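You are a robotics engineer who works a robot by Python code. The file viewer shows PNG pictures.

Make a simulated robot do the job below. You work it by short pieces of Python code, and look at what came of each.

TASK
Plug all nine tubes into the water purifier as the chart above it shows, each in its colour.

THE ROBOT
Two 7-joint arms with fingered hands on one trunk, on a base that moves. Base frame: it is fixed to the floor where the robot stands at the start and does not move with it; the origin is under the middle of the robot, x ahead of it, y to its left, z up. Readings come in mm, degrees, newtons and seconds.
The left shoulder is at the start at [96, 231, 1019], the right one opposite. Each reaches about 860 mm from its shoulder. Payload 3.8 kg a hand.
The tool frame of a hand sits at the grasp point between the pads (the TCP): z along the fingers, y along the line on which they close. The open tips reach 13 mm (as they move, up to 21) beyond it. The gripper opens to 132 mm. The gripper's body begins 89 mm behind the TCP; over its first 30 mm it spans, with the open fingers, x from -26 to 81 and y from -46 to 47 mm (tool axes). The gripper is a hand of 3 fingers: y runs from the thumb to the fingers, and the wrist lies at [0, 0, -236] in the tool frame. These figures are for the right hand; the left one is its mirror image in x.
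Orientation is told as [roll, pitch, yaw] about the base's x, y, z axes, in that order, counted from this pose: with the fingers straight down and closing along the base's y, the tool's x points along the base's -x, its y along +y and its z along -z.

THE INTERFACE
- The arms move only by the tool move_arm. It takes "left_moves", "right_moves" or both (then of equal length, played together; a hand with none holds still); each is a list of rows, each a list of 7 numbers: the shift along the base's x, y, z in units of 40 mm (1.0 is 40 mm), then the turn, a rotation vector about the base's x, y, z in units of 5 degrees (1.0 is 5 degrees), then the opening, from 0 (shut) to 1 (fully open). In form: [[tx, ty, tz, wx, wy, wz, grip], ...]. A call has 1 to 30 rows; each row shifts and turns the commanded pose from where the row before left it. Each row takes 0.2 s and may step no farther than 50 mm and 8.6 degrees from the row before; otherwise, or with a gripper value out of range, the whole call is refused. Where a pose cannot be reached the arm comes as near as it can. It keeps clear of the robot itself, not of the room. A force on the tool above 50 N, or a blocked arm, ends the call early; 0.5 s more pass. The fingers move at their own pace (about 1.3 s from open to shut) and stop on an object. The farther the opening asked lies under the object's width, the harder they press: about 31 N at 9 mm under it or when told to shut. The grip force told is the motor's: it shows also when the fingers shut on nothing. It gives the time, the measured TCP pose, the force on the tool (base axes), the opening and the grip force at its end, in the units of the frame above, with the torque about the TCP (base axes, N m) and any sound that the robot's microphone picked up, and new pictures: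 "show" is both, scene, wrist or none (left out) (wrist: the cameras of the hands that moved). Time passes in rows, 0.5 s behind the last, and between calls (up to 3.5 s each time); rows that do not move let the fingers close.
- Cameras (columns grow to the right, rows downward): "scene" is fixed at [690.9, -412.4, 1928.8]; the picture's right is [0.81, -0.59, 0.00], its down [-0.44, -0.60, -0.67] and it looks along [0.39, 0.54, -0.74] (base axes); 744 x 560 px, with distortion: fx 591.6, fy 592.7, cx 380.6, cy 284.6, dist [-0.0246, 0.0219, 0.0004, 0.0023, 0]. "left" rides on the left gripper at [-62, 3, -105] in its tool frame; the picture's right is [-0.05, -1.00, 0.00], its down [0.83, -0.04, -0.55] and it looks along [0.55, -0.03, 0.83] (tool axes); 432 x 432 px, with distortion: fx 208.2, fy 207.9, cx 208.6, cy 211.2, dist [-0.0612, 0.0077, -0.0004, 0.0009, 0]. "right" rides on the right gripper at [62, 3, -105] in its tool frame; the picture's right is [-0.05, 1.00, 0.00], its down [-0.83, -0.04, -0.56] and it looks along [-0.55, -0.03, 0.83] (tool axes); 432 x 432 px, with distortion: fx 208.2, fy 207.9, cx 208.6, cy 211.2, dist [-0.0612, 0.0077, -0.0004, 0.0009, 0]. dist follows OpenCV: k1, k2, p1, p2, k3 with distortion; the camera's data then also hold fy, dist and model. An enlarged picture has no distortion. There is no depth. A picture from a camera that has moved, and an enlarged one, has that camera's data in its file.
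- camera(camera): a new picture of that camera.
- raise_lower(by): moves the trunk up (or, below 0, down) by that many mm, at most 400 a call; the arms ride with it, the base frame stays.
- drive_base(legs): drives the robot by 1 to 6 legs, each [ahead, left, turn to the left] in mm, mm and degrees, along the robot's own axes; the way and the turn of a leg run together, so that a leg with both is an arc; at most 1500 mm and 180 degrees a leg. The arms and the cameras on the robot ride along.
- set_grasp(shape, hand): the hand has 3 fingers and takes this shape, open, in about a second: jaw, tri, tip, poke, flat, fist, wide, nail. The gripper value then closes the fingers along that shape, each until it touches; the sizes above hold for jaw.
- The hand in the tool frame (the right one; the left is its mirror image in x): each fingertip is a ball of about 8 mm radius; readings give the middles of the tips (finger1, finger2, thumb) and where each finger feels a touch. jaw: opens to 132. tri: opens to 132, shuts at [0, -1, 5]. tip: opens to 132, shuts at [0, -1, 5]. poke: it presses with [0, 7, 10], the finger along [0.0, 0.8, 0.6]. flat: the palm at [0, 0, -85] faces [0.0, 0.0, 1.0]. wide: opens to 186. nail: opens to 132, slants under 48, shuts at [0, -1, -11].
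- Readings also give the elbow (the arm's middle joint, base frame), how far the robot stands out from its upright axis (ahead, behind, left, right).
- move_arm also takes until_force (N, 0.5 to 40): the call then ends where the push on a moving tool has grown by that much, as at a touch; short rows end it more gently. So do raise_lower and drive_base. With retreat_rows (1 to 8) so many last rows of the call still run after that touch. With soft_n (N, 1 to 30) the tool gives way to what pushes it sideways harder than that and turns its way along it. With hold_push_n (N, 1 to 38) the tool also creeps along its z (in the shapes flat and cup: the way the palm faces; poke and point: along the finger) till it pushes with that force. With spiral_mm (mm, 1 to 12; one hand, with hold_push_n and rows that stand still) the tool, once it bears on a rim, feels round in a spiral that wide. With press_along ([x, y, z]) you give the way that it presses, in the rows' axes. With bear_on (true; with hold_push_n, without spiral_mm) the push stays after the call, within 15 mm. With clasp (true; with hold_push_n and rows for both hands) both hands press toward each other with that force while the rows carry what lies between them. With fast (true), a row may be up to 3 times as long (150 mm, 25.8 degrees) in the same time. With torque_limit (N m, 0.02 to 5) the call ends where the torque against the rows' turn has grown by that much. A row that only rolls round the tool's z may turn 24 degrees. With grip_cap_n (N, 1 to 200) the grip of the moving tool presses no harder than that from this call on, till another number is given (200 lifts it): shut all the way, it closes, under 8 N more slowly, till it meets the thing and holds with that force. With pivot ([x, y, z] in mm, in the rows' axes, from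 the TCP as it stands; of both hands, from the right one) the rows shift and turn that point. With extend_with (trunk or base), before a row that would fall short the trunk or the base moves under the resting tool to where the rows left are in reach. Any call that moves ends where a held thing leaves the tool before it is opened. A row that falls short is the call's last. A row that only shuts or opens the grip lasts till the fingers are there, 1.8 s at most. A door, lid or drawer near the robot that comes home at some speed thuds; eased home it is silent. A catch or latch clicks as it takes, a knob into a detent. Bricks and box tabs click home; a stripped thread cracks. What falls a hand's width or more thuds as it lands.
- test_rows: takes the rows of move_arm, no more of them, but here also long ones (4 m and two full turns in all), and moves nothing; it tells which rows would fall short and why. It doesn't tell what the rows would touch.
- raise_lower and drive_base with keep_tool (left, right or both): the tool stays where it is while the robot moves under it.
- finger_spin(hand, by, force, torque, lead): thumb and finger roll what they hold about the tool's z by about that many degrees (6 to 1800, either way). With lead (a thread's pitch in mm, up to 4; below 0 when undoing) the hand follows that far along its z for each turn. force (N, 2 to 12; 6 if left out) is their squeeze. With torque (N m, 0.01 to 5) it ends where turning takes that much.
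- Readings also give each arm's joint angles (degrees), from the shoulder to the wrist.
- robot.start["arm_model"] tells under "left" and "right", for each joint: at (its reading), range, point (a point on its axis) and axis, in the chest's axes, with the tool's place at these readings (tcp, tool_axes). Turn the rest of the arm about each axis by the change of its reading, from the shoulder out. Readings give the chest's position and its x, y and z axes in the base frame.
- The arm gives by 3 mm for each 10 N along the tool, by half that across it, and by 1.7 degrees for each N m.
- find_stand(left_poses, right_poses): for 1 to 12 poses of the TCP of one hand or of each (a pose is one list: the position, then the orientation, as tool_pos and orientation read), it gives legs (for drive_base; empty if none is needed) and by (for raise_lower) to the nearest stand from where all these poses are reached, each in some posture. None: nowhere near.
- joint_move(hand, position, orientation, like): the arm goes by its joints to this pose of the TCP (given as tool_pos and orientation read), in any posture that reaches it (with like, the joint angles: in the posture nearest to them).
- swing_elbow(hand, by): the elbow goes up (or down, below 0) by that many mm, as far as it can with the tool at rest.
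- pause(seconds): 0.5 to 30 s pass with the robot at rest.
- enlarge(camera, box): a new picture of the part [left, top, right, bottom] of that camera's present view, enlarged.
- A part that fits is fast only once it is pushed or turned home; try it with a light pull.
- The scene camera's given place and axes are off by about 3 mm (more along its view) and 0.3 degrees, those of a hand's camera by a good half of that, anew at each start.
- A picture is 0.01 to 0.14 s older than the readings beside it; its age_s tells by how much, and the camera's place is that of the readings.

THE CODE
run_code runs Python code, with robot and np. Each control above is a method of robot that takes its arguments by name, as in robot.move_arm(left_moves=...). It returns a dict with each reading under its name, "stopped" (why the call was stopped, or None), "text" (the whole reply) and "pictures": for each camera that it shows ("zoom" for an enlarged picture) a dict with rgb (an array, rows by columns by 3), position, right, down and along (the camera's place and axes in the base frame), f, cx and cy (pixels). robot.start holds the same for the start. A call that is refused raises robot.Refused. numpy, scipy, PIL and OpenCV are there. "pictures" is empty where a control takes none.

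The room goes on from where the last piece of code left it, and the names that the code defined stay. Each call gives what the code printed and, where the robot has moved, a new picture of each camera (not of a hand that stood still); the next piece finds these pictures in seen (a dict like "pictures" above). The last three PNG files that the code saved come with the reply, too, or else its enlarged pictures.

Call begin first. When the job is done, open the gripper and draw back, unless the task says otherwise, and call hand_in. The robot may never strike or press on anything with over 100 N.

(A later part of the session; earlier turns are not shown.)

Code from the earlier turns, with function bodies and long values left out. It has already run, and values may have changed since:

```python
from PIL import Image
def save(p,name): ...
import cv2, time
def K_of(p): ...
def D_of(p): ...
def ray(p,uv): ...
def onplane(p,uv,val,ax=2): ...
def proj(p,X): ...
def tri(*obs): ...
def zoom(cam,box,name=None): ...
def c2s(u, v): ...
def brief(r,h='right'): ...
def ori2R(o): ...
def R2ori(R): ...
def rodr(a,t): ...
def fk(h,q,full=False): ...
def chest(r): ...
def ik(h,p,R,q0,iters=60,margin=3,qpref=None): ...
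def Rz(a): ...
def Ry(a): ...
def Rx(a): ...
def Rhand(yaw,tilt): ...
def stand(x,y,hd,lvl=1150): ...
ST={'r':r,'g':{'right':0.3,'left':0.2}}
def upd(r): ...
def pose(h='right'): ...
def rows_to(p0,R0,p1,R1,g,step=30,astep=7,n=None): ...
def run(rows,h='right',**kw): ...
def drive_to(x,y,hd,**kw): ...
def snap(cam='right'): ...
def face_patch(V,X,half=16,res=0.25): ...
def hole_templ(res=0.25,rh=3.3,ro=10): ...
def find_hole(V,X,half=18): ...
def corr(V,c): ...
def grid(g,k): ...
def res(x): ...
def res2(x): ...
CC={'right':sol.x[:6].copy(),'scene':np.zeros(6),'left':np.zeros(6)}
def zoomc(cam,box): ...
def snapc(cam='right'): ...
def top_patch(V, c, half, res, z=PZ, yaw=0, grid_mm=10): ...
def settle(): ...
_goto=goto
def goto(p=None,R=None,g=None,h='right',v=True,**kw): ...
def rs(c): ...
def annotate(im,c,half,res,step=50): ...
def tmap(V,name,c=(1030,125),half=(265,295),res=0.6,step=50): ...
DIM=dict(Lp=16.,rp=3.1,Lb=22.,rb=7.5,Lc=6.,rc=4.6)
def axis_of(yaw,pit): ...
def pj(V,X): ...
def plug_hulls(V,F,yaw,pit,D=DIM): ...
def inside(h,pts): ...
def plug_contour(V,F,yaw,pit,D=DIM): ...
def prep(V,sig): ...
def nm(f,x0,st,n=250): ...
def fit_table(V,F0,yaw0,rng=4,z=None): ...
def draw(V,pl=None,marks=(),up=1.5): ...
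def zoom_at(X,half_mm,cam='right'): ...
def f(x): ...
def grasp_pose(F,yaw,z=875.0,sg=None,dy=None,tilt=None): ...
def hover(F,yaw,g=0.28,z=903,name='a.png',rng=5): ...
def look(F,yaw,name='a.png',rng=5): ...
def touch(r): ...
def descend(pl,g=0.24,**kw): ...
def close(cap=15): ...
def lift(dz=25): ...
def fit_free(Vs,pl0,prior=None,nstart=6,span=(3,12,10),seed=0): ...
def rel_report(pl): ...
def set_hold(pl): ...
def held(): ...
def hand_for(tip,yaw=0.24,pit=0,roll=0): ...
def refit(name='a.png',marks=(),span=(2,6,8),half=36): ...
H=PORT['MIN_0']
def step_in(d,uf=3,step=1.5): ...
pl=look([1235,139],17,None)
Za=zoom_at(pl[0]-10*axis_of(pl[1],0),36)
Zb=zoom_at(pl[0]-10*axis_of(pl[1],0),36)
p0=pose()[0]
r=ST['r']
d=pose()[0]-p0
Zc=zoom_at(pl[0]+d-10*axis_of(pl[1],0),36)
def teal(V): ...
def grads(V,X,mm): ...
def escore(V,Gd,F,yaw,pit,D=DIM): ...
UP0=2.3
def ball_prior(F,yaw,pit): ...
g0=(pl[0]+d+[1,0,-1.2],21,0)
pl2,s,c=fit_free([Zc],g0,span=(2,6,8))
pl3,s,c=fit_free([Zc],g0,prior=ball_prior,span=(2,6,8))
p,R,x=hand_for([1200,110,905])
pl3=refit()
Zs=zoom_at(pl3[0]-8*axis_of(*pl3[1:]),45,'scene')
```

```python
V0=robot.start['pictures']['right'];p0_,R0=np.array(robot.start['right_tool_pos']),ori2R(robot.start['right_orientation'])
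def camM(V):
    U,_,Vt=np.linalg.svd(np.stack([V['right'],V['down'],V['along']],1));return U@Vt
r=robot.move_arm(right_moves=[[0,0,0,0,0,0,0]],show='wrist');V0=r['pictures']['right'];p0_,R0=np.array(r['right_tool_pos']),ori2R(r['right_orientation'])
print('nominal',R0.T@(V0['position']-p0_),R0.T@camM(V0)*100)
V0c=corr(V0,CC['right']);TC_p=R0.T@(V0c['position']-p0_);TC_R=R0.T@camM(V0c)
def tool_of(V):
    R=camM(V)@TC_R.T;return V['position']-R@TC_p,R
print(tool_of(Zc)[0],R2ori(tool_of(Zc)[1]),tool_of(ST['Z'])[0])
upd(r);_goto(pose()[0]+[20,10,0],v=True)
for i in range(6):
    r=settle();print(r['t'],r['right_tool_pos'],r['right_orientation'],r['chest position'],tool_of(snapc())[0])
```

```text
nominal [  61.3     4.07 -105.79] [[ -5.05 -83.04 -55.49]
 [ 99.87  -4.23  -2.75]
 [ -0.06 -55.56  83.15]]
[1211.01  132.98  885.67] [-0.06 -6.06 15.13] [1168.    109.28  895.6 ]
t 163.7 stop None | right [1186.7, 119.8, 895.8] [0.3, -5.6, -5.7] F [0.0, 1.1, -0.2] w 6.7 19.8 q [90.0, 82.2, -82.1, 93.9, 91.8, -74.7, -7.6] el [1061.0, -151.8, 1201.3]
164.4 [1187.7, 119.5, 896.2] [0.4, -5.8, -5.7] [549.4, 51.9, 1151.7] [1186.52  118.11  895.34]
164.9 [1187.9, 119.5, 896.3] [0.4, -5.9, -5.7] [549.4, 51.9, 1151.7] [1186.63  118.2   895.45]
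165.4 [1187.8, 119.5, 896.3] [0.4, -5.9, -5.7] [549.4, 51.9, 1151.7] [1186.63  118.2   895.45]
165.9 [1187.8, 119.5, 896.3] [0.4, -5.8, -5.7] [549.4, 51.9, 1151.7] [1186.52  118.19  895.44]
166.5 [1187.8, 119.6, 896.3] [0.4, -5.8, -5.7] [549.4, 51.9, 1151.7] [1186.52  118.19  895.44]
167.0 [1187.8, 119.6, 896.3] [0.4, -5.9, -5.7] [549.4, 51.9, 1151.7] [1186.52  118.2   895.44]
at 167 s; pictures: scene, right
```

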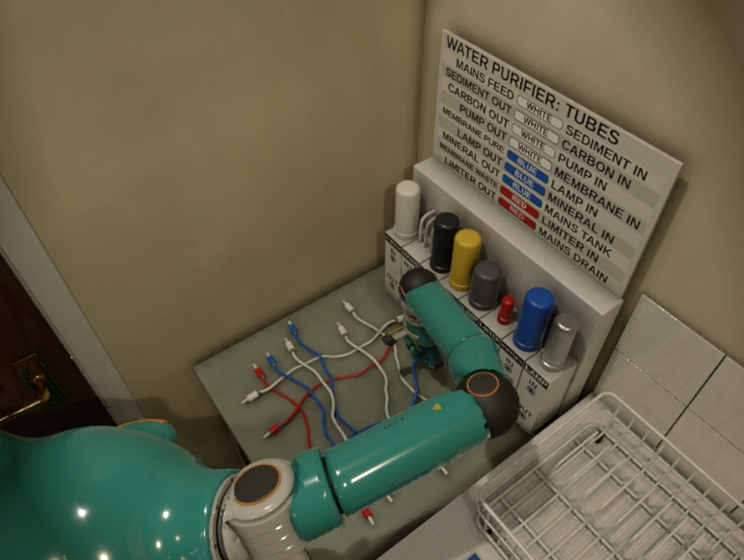

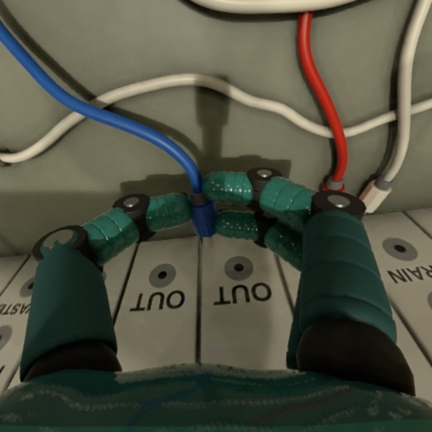

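```python
TCn_R=R0.T@camM(V0);TCn_p=np.array([62,3,-105.])
TC_p=TCn_p+TCn_R@CC['right'][:3]
_pose=pose
def pose(h='right'):
    if h!='right':return _pose(h)
    r=ST['r']
    if '_p' not in r:r['_p']=tool_of(snapc())
    return r['_p'][0].copy(),r['_p'][1].copy()
def fine(p,R=None,tol=0.6,n=2,**kw):
    for i in range(n):
        if np.linalg.norm(pose()[0]-p)<tol:break
        goto(p,R,v=False,**kw)
    return pose()[0]-p
pl3=refit(None)
def aim(H,back,yaw=0.24,pit=0):
    p,R,x=hand_for(H-axis_of(yaw,pit)*back,yaw,pit);goto(p,R,step=10,astep=3,v=False);e=fine(p,R);print('hand',pose()[0],x,'err',e)
aim(H,7)
def holeshot(H,name=None,up=1.2):
    Z=zoom_at(H-[12,0,0],34);im=draw(Z,held(),[H],up=up)
    if name:Image.fromarray(im).save(name)
    return im
ims=[holeshot(H)]
s=step_in([7,0,0],uf=2);ims.append(holeshot(H))
if not s: s=step_in([5,0,0],uf=2);ims.append(holeshot(H))
Image.fromarray(np.hstack(ims)).save('a.png')
```

```text
held [1204.15  117.47  905.49] yaw -0.1 pitch -0.5 score 0.217 tip [1221.15  117.46  905.35] moved [-1.95 -0.07 -0.66]
   rear s 29.2 left 9.8 up 0.5  r 9.8
   front s 4.8 left 12.7 up 3.1  r 13.1
   thumb s 19.7 left -13.3 up 2.3  r 13.5
hand [1212.94  136.36  892.46] [-5.43  6.21] err [-0.12  0.04  0.35]
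free [1218.8, 136.4, 891.9] [-0.1, -6.1, -5.3] F [-0.9, 0.0, 0.0] [-0.09, -0.29, -0.07] w 6.7 20.0 depth -0.1 []
stop [1222.8, 135.3, 893.1] [-0.1, -6.0, -5.3] F [-0.5, 0.1, -0.4] [-0.93, -0.43, -1.09] w 6.1 20.2 depth 3.2 []
at 175 s; pictures: scene, right, a.png
```

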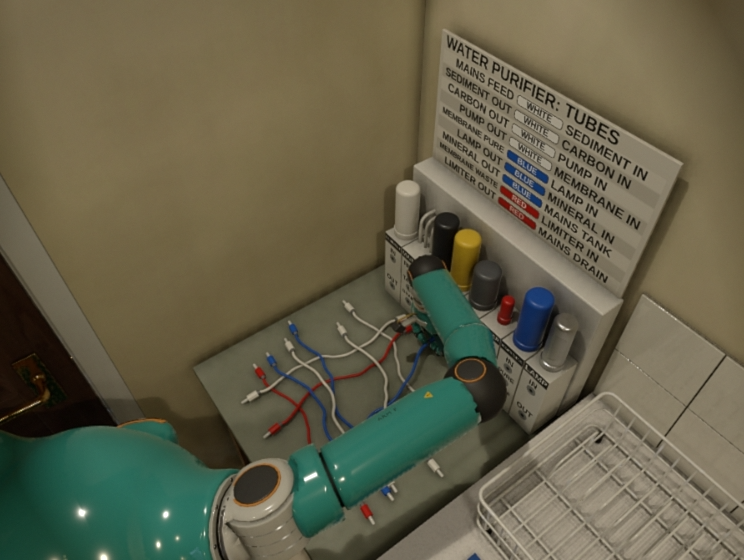

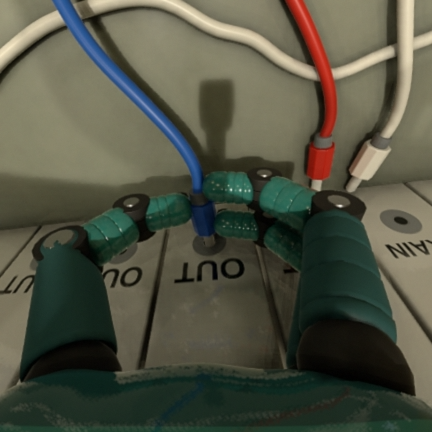

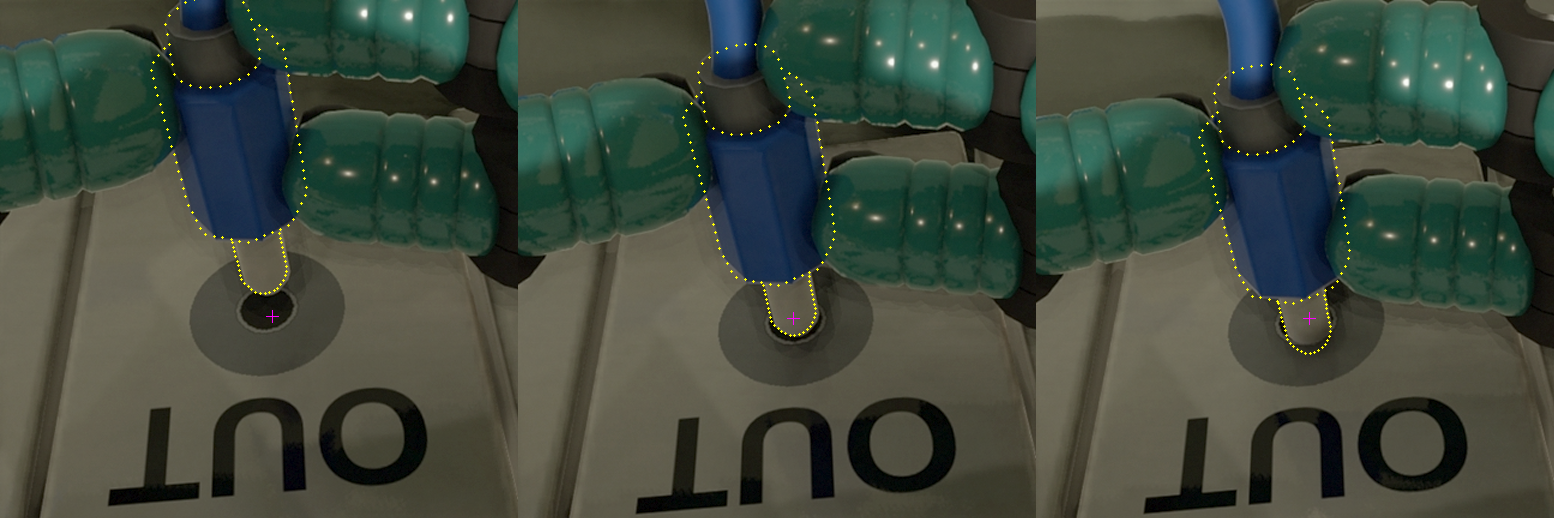

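```python
step_in([-0.5,0,-1.7],uf=4);ims=[holeshot(H)]
s=step_in([4,0,0],uf=3);ims.append(holeshot(H))
if not s: s=step_in([4,0,0],uf=3);ims.append(holeshot(H))
print(touch(ST['r']))
Image.fromarray(np.hstack(ims)).save('a.png')
```

```text
free [1223.6, 137.6, 892.7] [-0.1, -6.1, -5.3] F [-0.1, 0.3, -0.4] [-0.36, 0.12, -0.38] w 6.1 19.7 depth 3.1 []
free [1225.2, 136.4, 890.4] [-0.1, -6.1, -5.3] F [-3.6, -1.1, -1.4] [-2.99, -0.84, -0.32] w 6.3 19.3 depth 6.9 []
free [1229.0, 135.6, 890.6] [-0.1, -6.0, -5.3] F [-3.8, -1.1, 0.2] [-3.3, 0.03, -0.68] w 6.3 20.5 depth 10.3 []
['right_touch: [[9.6, 2.8, -9.6], [-12.8, 6.1, -7.9], [-0.2, -9.2, -11.2]]']
at 180 s; pictures: scene, right, a.png
```

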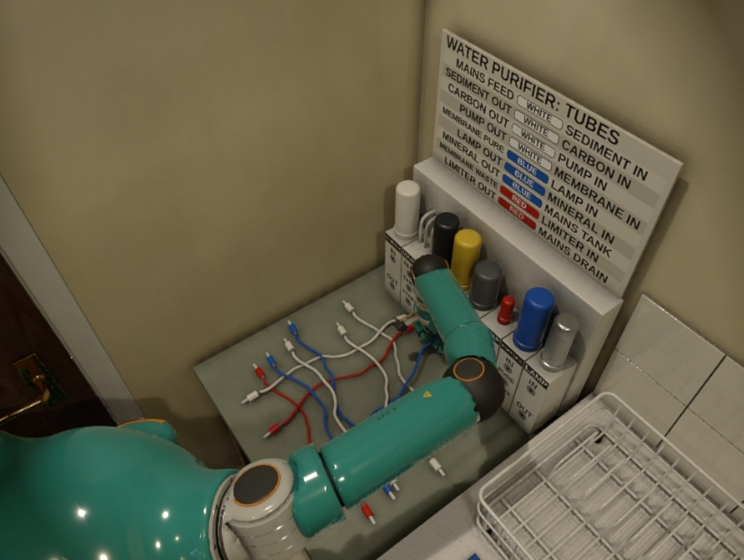

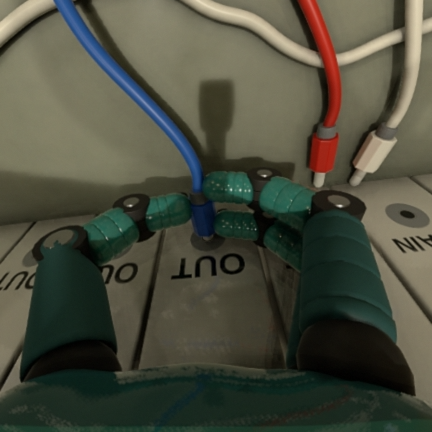

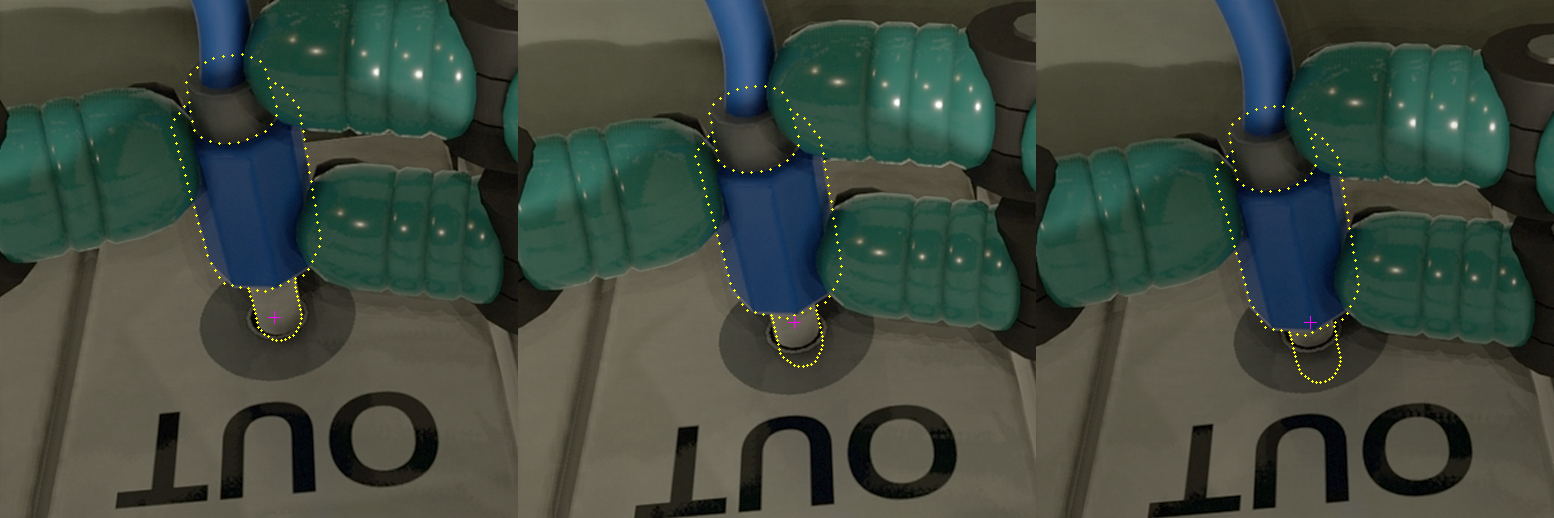

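```python
ims=[]
for i in range(4):
    s=step_in([2.5,0,0],uf=7,step=1.25);print(touch(ST['r']),ST['r']['right_ft_torque'])
    ims.append(holeshot(H))
    if s or ST['r']['right_mean force'][0]<-9:break
Image.fromarray(np.hstack(ims[-3:])).save('a.png')
```

```text
free [1231.2, 136.1, 892.0] [-0.1, -6.0, -5.3] F [-6.4, -1.6, -1.2] [-6.15, -0.23, -0.02] w 6.3 19.9 depth 11.6 []
['right_touch: [[10.8, 2.4, -9.5], [-13.7, 5.4, -8.5], [1.0, -9.0, -10.7]]'] [0.0, -0.07, 0.0]
free [1231.9, 136.7, 891.2] [-0.1, -6.0, -5.3] F [-9.0, -1.4, 0.0] [-8.8, -0.78, -0.51] w 6.3 20.0 depth 12.9 []
['right_touch: [[9.1, 1.4, -10.0], [-12.3, 6.2, -7.8], [1.5, -9.1, -10.9]]'] [-0.01, -0.11, -0.02]
free [1232.4, 136.5, 891.8] [0.1, -6.5, -5.1] F [-11.8, -1.5, -1.2] [-11.14, -1.69, -0.44] w 6.2 20.2 depth 13.8 []
['right_touch: [[10.6, 1.0, -10.1], [-12.8, 6.5, -8.1], [0.8, -8.9, -10.9]]'] [0.05, -0.11, -0.01]
at 187 s; pictures: scene, right, a.png
```

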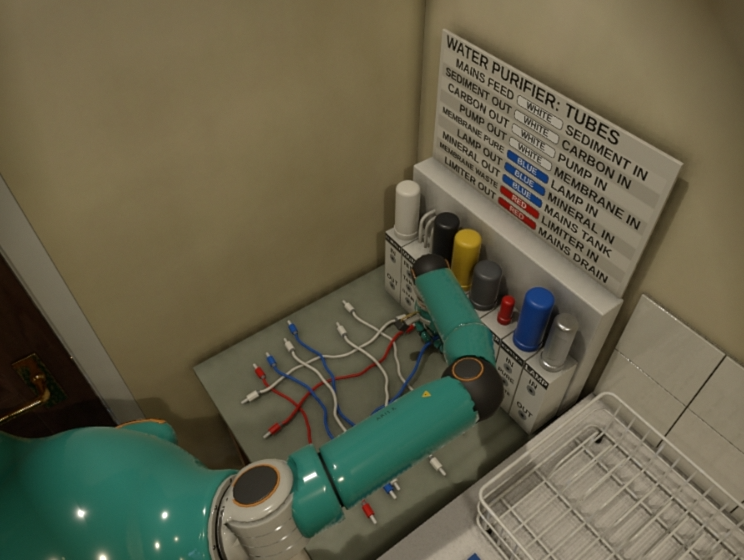

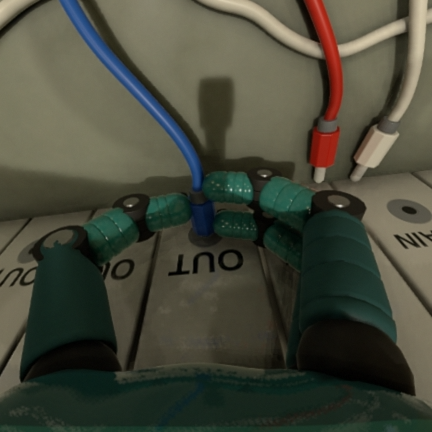

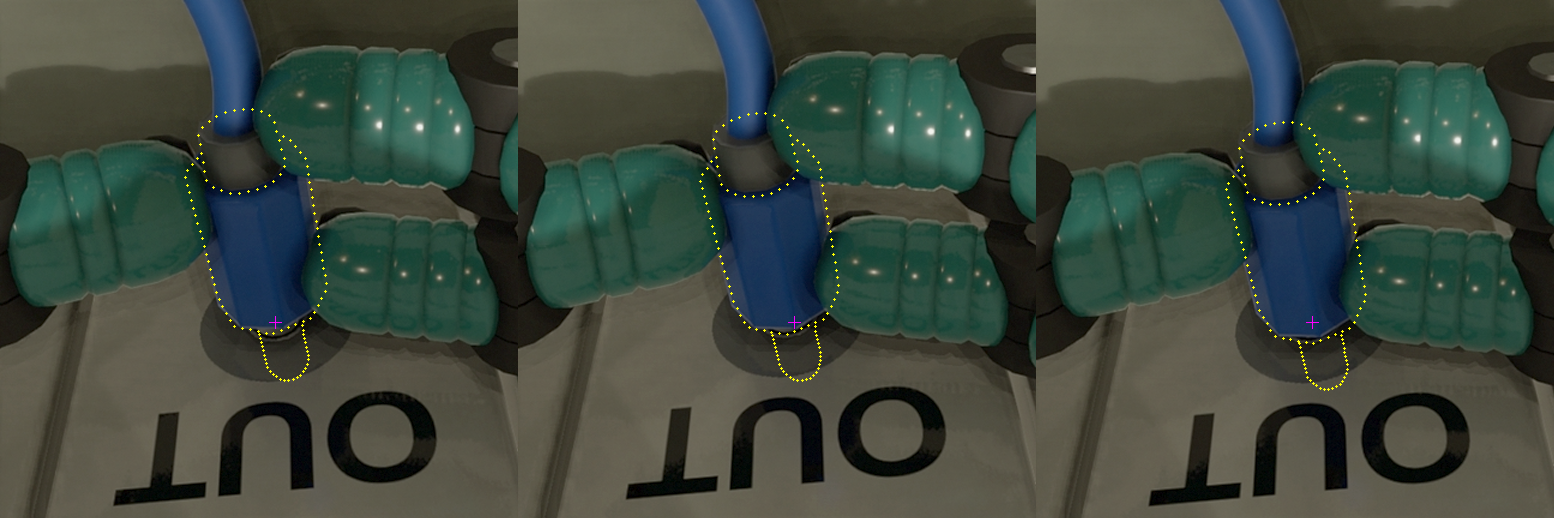

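```python
ims=[]
for i in range(4):
    s=step_in([2.5,0,0],uf=7,step=1.25);print(touch(ST['r']),ST['r']['right_ft_torque'])
    ims.append(holeshot(H))
    if s or ST['r']['right_mean force'][0]<-18:break
Image.fromarray(np.hstack(ims[-3:])).save('a.png')
```

```text
free [1233.9, 136.3, 891.3] [0.0, -6.6, -4.7] F [-14.8, -2.6, 0.4] [-14.85, -2.15, 0.6] w 6.2 19.6 depth 14.8 []
['right_touch: [[10.9, 2.5, -9.9], [-11.7, 6.6, -8.1], [1.6, -9.2, -10.1]]'] [0.05, -0.25, 0.11]
free [1235.8, 136.8, 890.7] [0.1, -6.6, -4.4] F [-20.0, -4.1, 0.5] [-19.25, -3.77, 0.36] w 6.2 20.2 depth 15.1 []
['right_touch: [[11.2, 1.8, -10.4], [-12.4, 6.3, -7.7], [0.3, -9.4, -9.6]]'] [0.09, -0.29, 0.24]
at 190 s; pictures: scene, a.png
```

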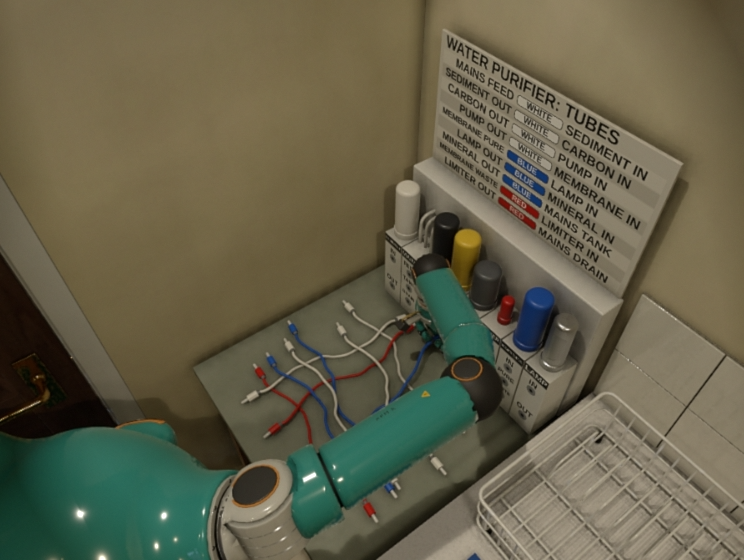

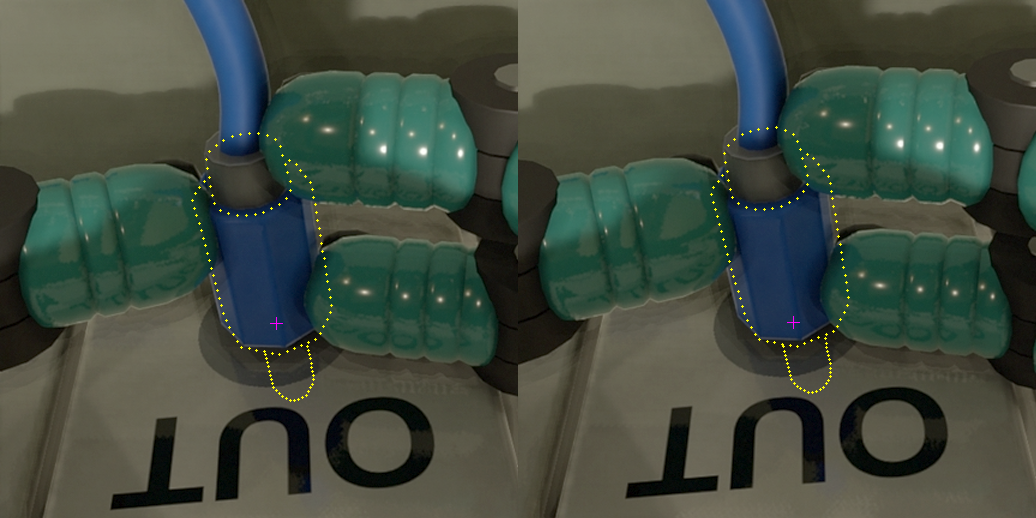

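```python
def unload(target=-1.0):
    for i in range(4):
        F=np.array(ST['r']['right_mean force'])
        if F[0]>target-1.5:break
        run([[(F[0]-target)*0.33/40/2,0,0,0,0,0,ST['g']['right']]]*2);settle()
    print('unloaded',ST['r']['right_mean force'])
unload()
goto(g=0.2)
goto(pose()[0]+[-8,0,22],Rhand(0,8),step=6)
Zs=zoom_at(H-[10,0,0],40,'scene')
goto([1228,H[1]+10,935],Rhand(0,-8) if False else Rhand(0,6),g=0.35)
def seat_view(H,name='a.png'):
    Z=zoom_at(H-[12,0,0],28)
    hp,s=find_hole(Z,H);print('hole score',s)
    Gd=grads(Z,H,0.25);ds=np.arange(-1,8,0.1)
    best=max(((escore(Z,Gd,H+[-d,dy,0],0.24,0),d,dy) for d in ds for dy in(-1,-.5,0,.5,1)));print('gap',best)
    Image.fromarray(draw(Z,(H+[-best[1],best[2],0],0.24,0),[H])).save(name)
seat_view(H);Image.fromarray(draw(Zs,None,up=1)).save('b.png')
```

```text
unloaded [-1.77, -0.56, -0.46]
t 193.9 stop None | right [1233.0, 136.4, 890.5] [0.1, -6.7, -5.0] F [-3.0, -1.2, -0.7] w 27.7 0.1 q [90.8, 75.9, -83.1, 80.1, 92.5, -74.7, -16.0] el [1070.0, -120.4, 1189.8]
t 195.7 stop None | right [1226.7, 136.9, 914.4] [0.3, -7.6, 0.0] F [0.1, -0.4, 1.0] w 27.3 0.1 q [92.4, 78.3, -81.9, 83.9, 92.1, -76.3, -19.0] el [1065.5, -129.8, 1199.3]
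t 196.9 stop None | right [1226.7, 144.5, 933.9] [0.0, -6.1, 0.0] F [-0.9, -0.7, -0.1] w 47.5 0.1 q [94.2, 77.2, -80.8, 81.5, 94.0, -79.9, -20.4] el [1066.1, -119.5, 1203.7]
hole score 0.7385047078132629
gap (np.float64(0.21116041916939), np.float64(2.3999999999999995), 1)
at 197 s; pictures: scene, right, a.png, b.png
```

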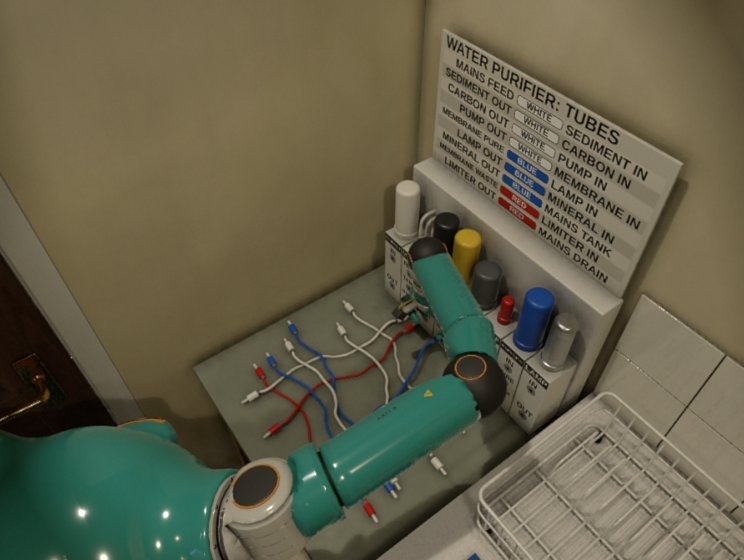

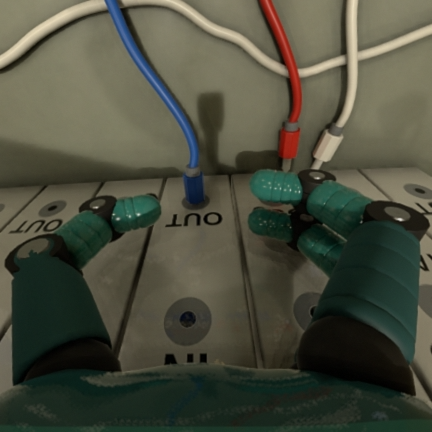

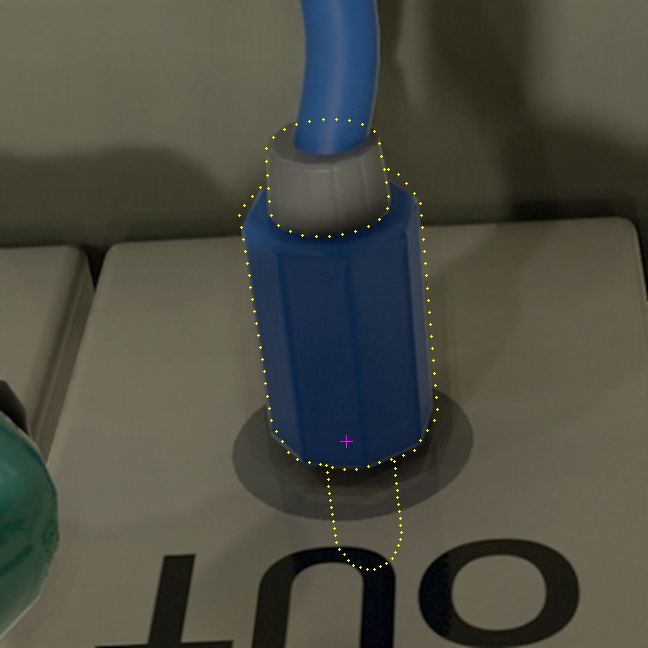

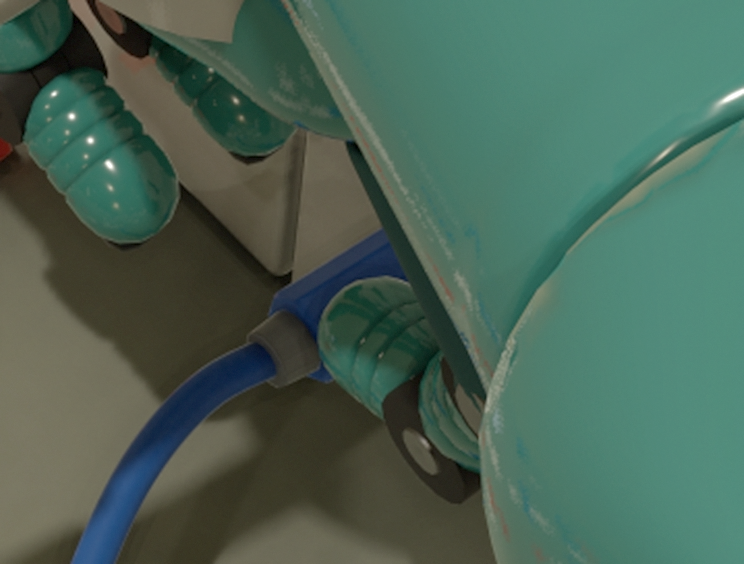

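```python
MID=np.array([-6,-1.0,-11.3])
def pinch_pose(F,yaw,s=15,dy=8,tilt=12,up=0.3):
    R=Rhand(yaw+dy,tilt);return np.array(F)-s*axis_of(yaw,0)+[0,0,up]-R@MID,R
p,R=pinch_pose(H-[2.4,0,0],0.24)
goto(p+[0,0,20],R,g=0.2,v=False);goto(p,R,step=5,v=False);print(fine(p,R,tol=1))
r=run([[0,0,0,0,0,0,0]]*5,grip_cap_n=6);close(25)
ims=[draw(zoom_at(H-[12,0,0],34),None,[H],up=1.2)]
def push_step(d=2.5,uf=8):
    r=run([[d/2/40,0,0,0,0,0,0]]*2,until_force=uf);tx=r['text'];s=r['stopped'];r=settle()
    ex=[l for l in (tx+'\n'+r['text']).split('\n') if l.split(':')[0] not in KEYS]
    print('x %.1f'%pose()[0][0],'F',r['right_mean force'],'T',r['right_ft_torque'],'w',r['right_gripper_width'],ex);return r
KEYS={l.split(':')[0] for l in ST['r']['text'].split('\n')}|{'right joints allow a turn about the tool\'s z of'}
for i in range(8):
    r=push_step()
    if r['right_mean force'][0]<-21:break
ims.append(draw(zoom_at(H-[12,0,0],34),None,[H],up=1.2))
Image.fromarray(np.hstack(ims)).save('a.png')
```

```text
[-0.32  0.07 -0.18]
t 203.5 stop None | right [1231.8, 135.5, 887.9] [-0.3, -11.7, 8.7] F [-0.6, -0.9, 0.3] w 6.8 24.6 q [91.2, 79.5, -84.6, 87.7, 87.3, -69.8, -23.7] el [1063.6, -135.8, 1192.9]
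[[11.5, 8.7, -12.1], [-11.9, 11.1, -11.9], [-0.4, -14.0, -13.9]] ['right_touch: [[5.6, 5.4, -11.1], [-11.7, 6.4, -10.8], [-0.6, -7.7, -12.3]]']
x 1232.7 F [-6.6, -1.32, 0.09] T [0.03, -0.14, -0.07] w 6.8 []
x 1235.4 F [-9.46, -0.8, 0.08] T [0.03, -0.13, -0.1] w 6.8 ['heard: snap']
x 1235.4 F [-10.54, -1.23, 0.27] T [0.02, -0.13, -0.07] w 6.8 []
x 1235.7 F [-16.04, -2.18, 0.44] T [0.05, -0.22, -0.07] w 7.0 []
x 1237.3 F [-21.09, -2.53, 0.58] T [0.06, -0.26, -0.08] w 7.0 []
at 211 s; pictures: scene, right, a.png
```

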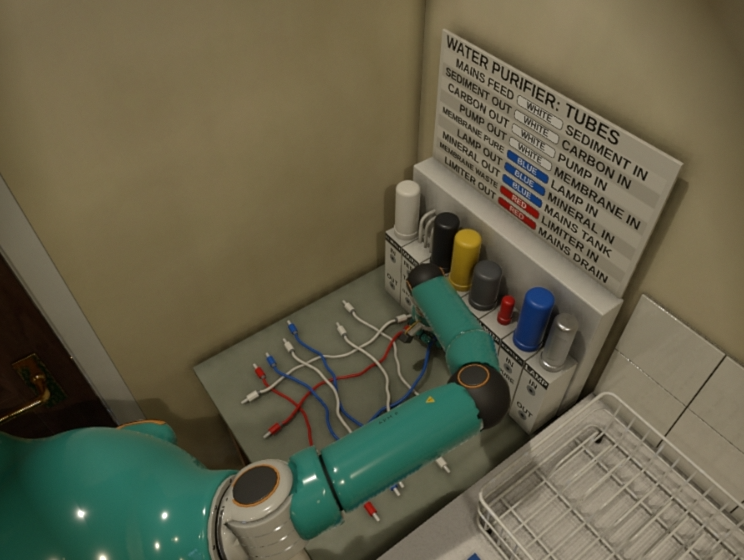

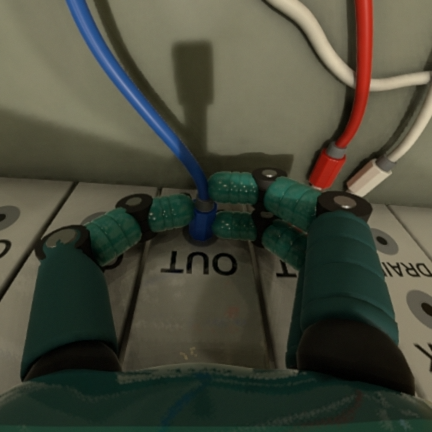

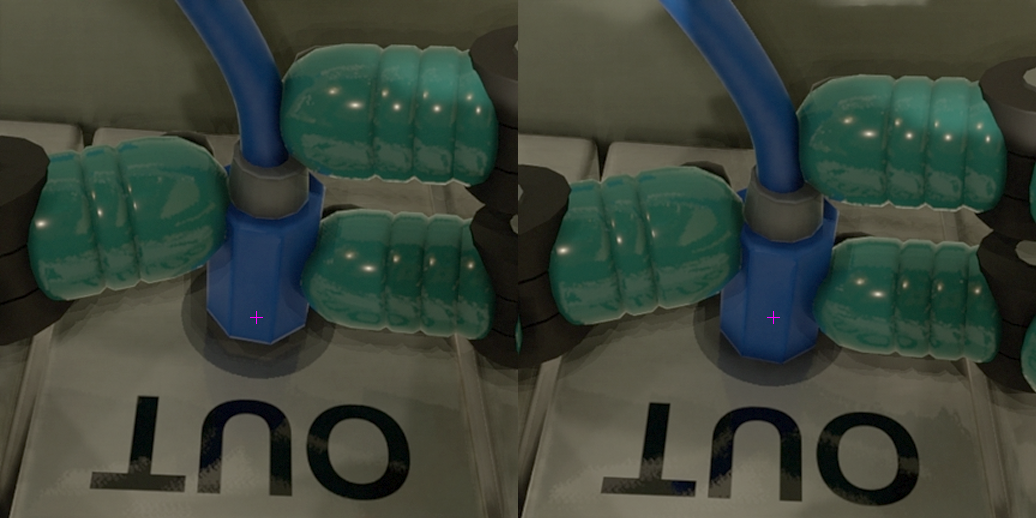

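```python
unload(0)
push_step(-2.5)
push_step(2.5)
goto(g=0.2)
goto(pose()[0]+[-8,0,22],Rhand(0,8),step=6,v=False)
goto([1226,H[1]+5,935],Rhand(0,6),g=0.35,v=False)
seat_view(H)
DONE=['MIN_0']
def clear_view(name='b.png'):
    V_=zoomc('scene',[200,255,540,540]);tmap(V_,name,res=0.7);return V_
goto([1180,150,990],v=False);goto([1000,-250,1130],Rhand(-20,0))
clear_view()
```

```text
unloaded [0.89, 1.94, -0.25]
x 1235.6 F [5.72, 1.92, 0.07] T [-0.02, 0.06, 0.0] w 6.5 []
x 1235.8 F [1.17, 0.85, 0.15] T [0.0, -0.04, 0.03] w 6.5 []
t 218.8 stop None | right [1234.7, 134.4, 889.4] [-0.2, -11.9, 8.6] F [0.7, -0.2, 0.6] w 27.3 0.0 q [90.8, 79.4, -84.0, 87.3, 87.1, -70.0, -24.0] el [1064.8, -136.6, 1194.2]
hole score 0.7563540935516357
gap (np.float64(0.17913853584590142), np.float64(-1.0), 0)
t 227.6 stop None | right [1017.6, -208.4, 1117.2] [-0.2, -0.9, -18.2] F [0.0, -0.1, -0.6] w 47.8 0.0 q [119.0, 146.8, -75.7, 123.1, 113.9, -115.0, -21.6] el [825.3, -395.7, 1212.1]
at 228 s; pictures: scene, right, a.png, b.png
```

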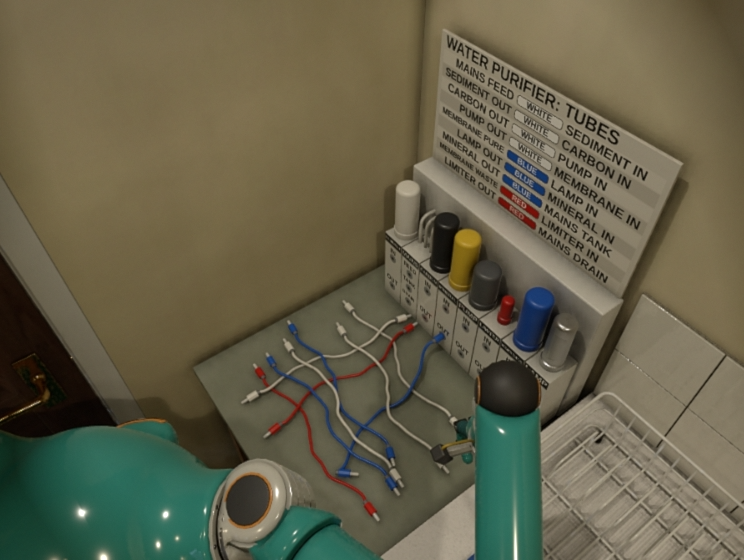

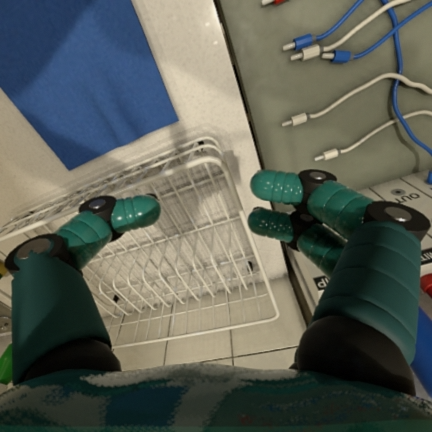

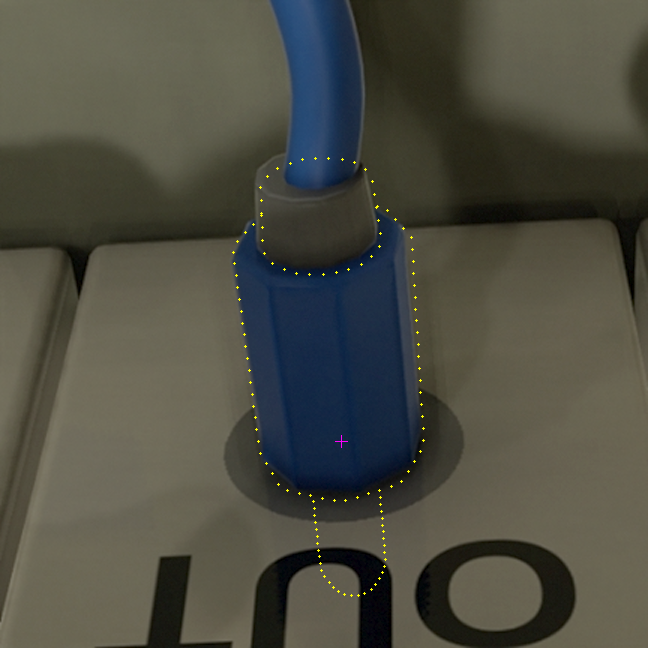

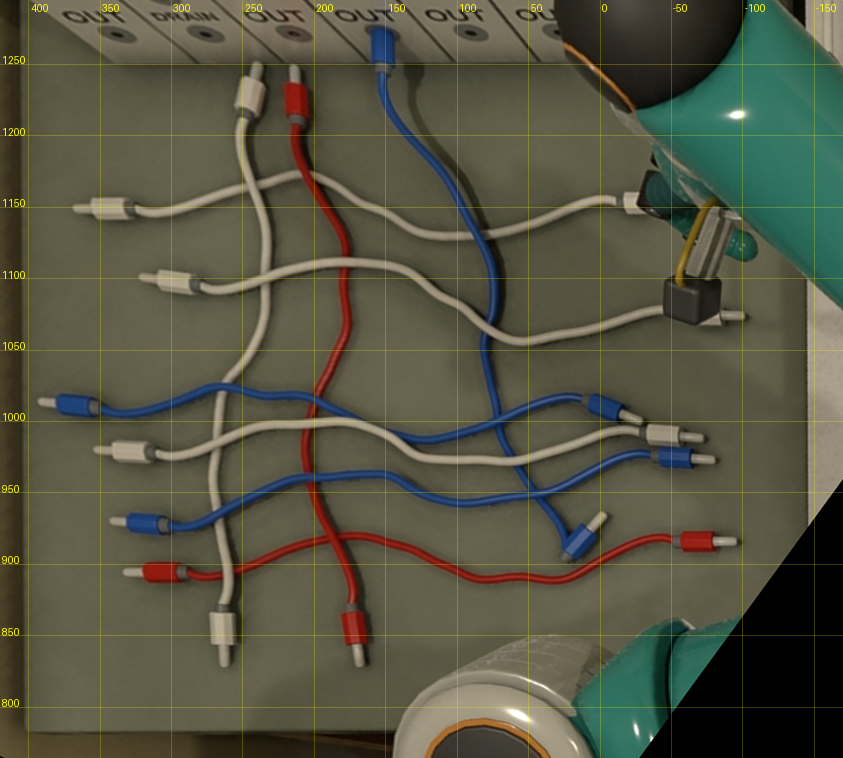

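```python
goto([1000,-60,1050],Rhand(0,0),v=False)
r=upd(robot.set_grasp(shape='poke',hand='right'));print(r['right_fingertips'],r['right_gripper_width'])
V1=snapc()
r=goto(g=0.0);print(r['right_fingertips'])
V2=snapc()
goto([960,0,1000],Rhand(0,-20) ,v=True)
V3=snapc()
Image.fromarray(np.hstack([V1['rgb'],V2['rgb'],V3['rgb']])).save('a.png')
```

```text
[[11.9, 14.7, -18.2], [-12.1, 15.9, -17.2], [0.3, 26.1, -12.2]] 0.3
t 232.4 stop None | right [997.2, -62.2, 1050.7] [-0.1, 0.1, 0.3] F [0.2, -0.6, -0.1] w 0.3 0.1 q [107.6, 128.1, -76.2, 137.8, 115.7, -92.7, -11.8] el [913.3, -346.4, 1261.2]
[[12.1, 15.7, -20.7], [-11.7, 16.2, -19.7], [0.1, 27.4, -15.6]]
t 234.0 stop None | right [959.5, 1.4, 998.4] [0.4, 19.9, 0.0] F [0.5, 0.2, -0.4] w 0.3 0.0 q [100.4, 112.7, -83.2, 131.1, 124.6, -83.1, -9.1] el [975.4, -288.4, 1260.5]
at 234 s; pictures: scene, right, a.png
```

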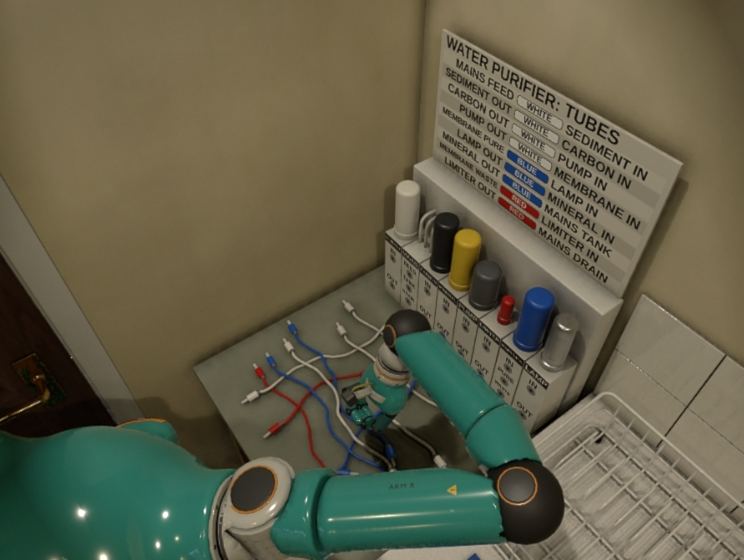

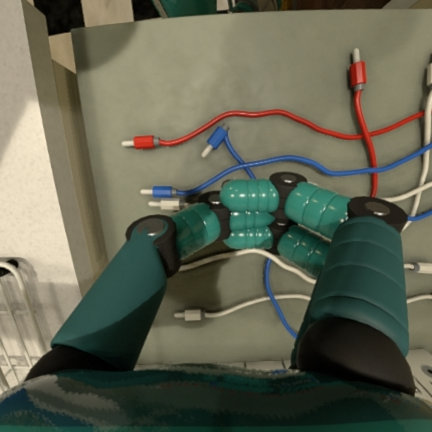

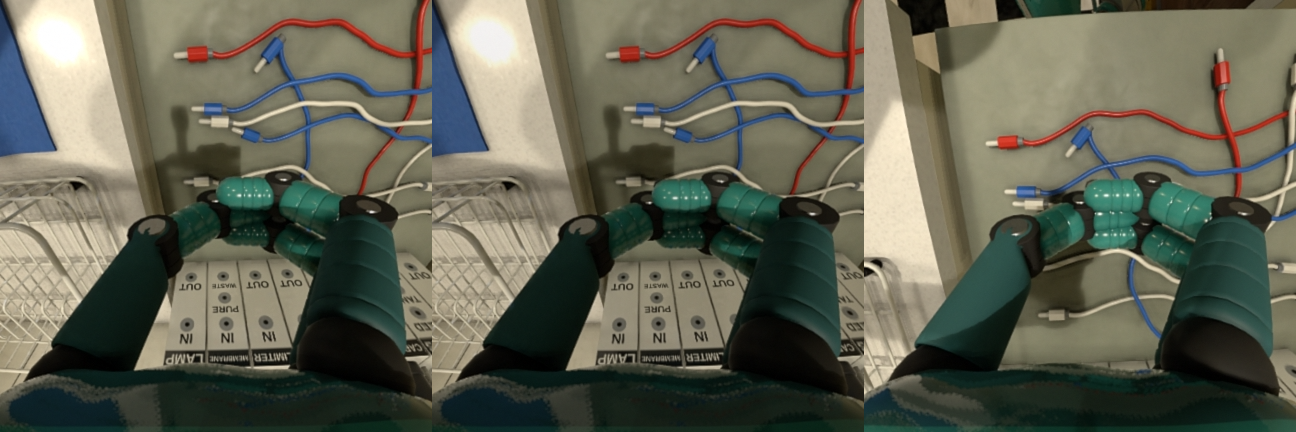

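```python
r=upd(robot.set_grasp(shape='nail',hand='right'));goto(g=0.5,v=False)
Za=zoom_at([915,12,875],50)
goto([1000,-20,940],Rhand(60,-10),v=True)
Zb=zoom_at([915,12,875],50)
Image.fromarray(np.hstack([draw(Za),draw(Zb)])).save('a.png')
```

```text
t 240.3 stop None | right [999.6, -20.7, 938.6] [-0.2, 9.9, 60.4] F [-0.1, -0.2, -0.5] w 66.0 0.0 q [92.4, 107.9, -83.1, 135.2, 102.4, -82.3, -60.1] el [999.0, -271.0, 1251.8]
at 240 s; pictures: scene, right, a.png
```

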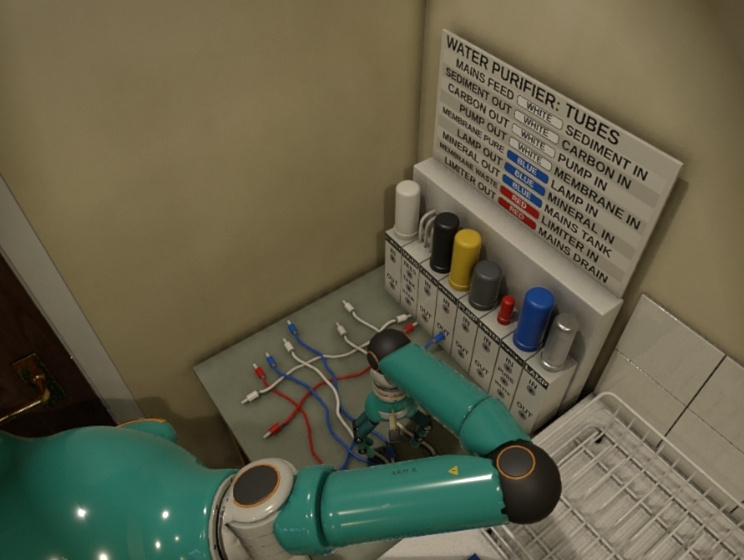

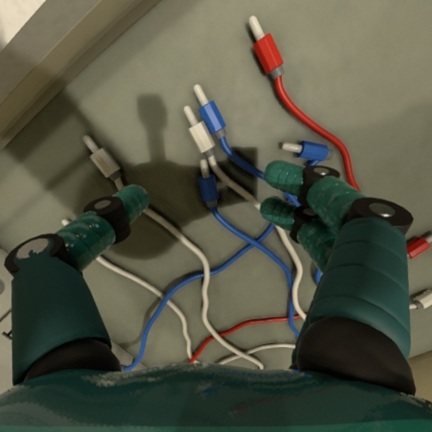

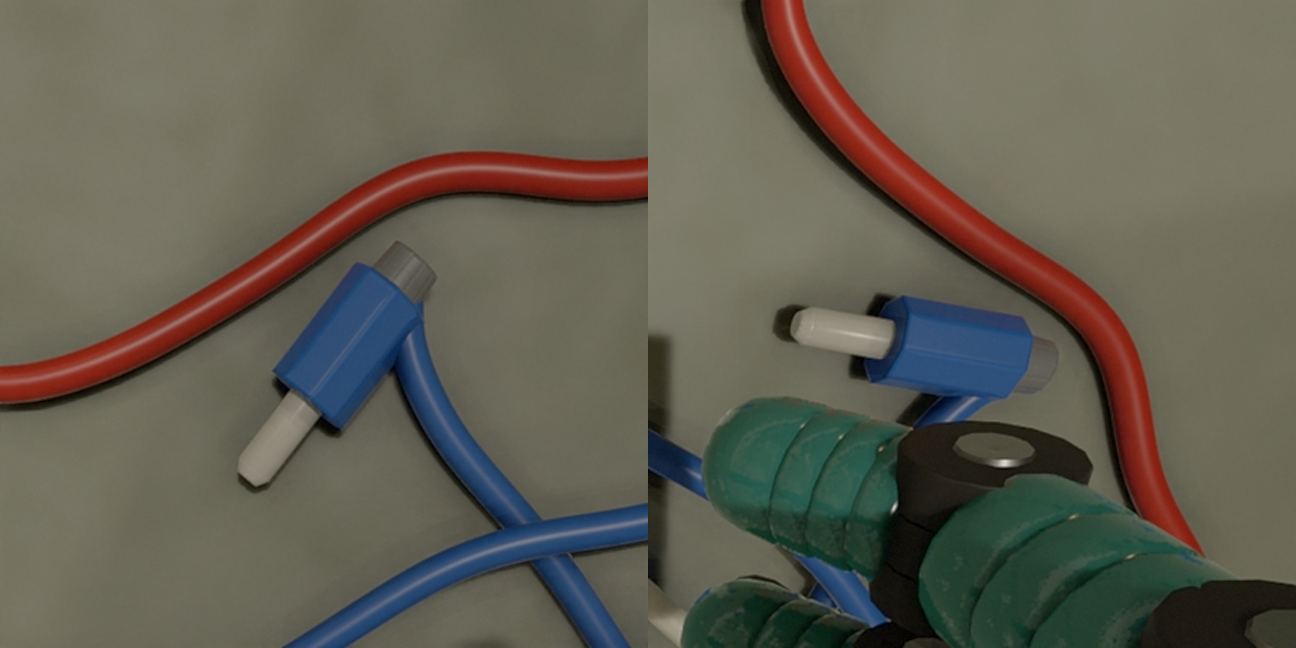

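```python
goto([1120,150,980],Rhand(10,6),g=0.3,v=False)
r=upd(robot.set_grasp(shape='tip',hand='right'))
goto([1205,243,930],Rhand(0,8),g=0.3,v=False)
pl=hover([1237,241],-8,z=905,g=0.25)
plr=look([1233,212],2,'b.png')
```

```text
t 247.1 stop None | right [1217.1, 244.3, 904.3] [0.0, -9.0, 0.8] F [0.3, 0.3, 0.5] w 32.6 0.2 q [99.6, 60.7, -88.5, 68.9, 93.0, -75.7, -16.6] el [1062.3, -27.2, 1193.3]
plug [1238.    242.01  867.3 ] -8.3 score 0.405
plug [1234.42  212.35  867.3 ] 5.8 score 0.281
at 247 s; pictures: scene, right, a.png, b.png
```

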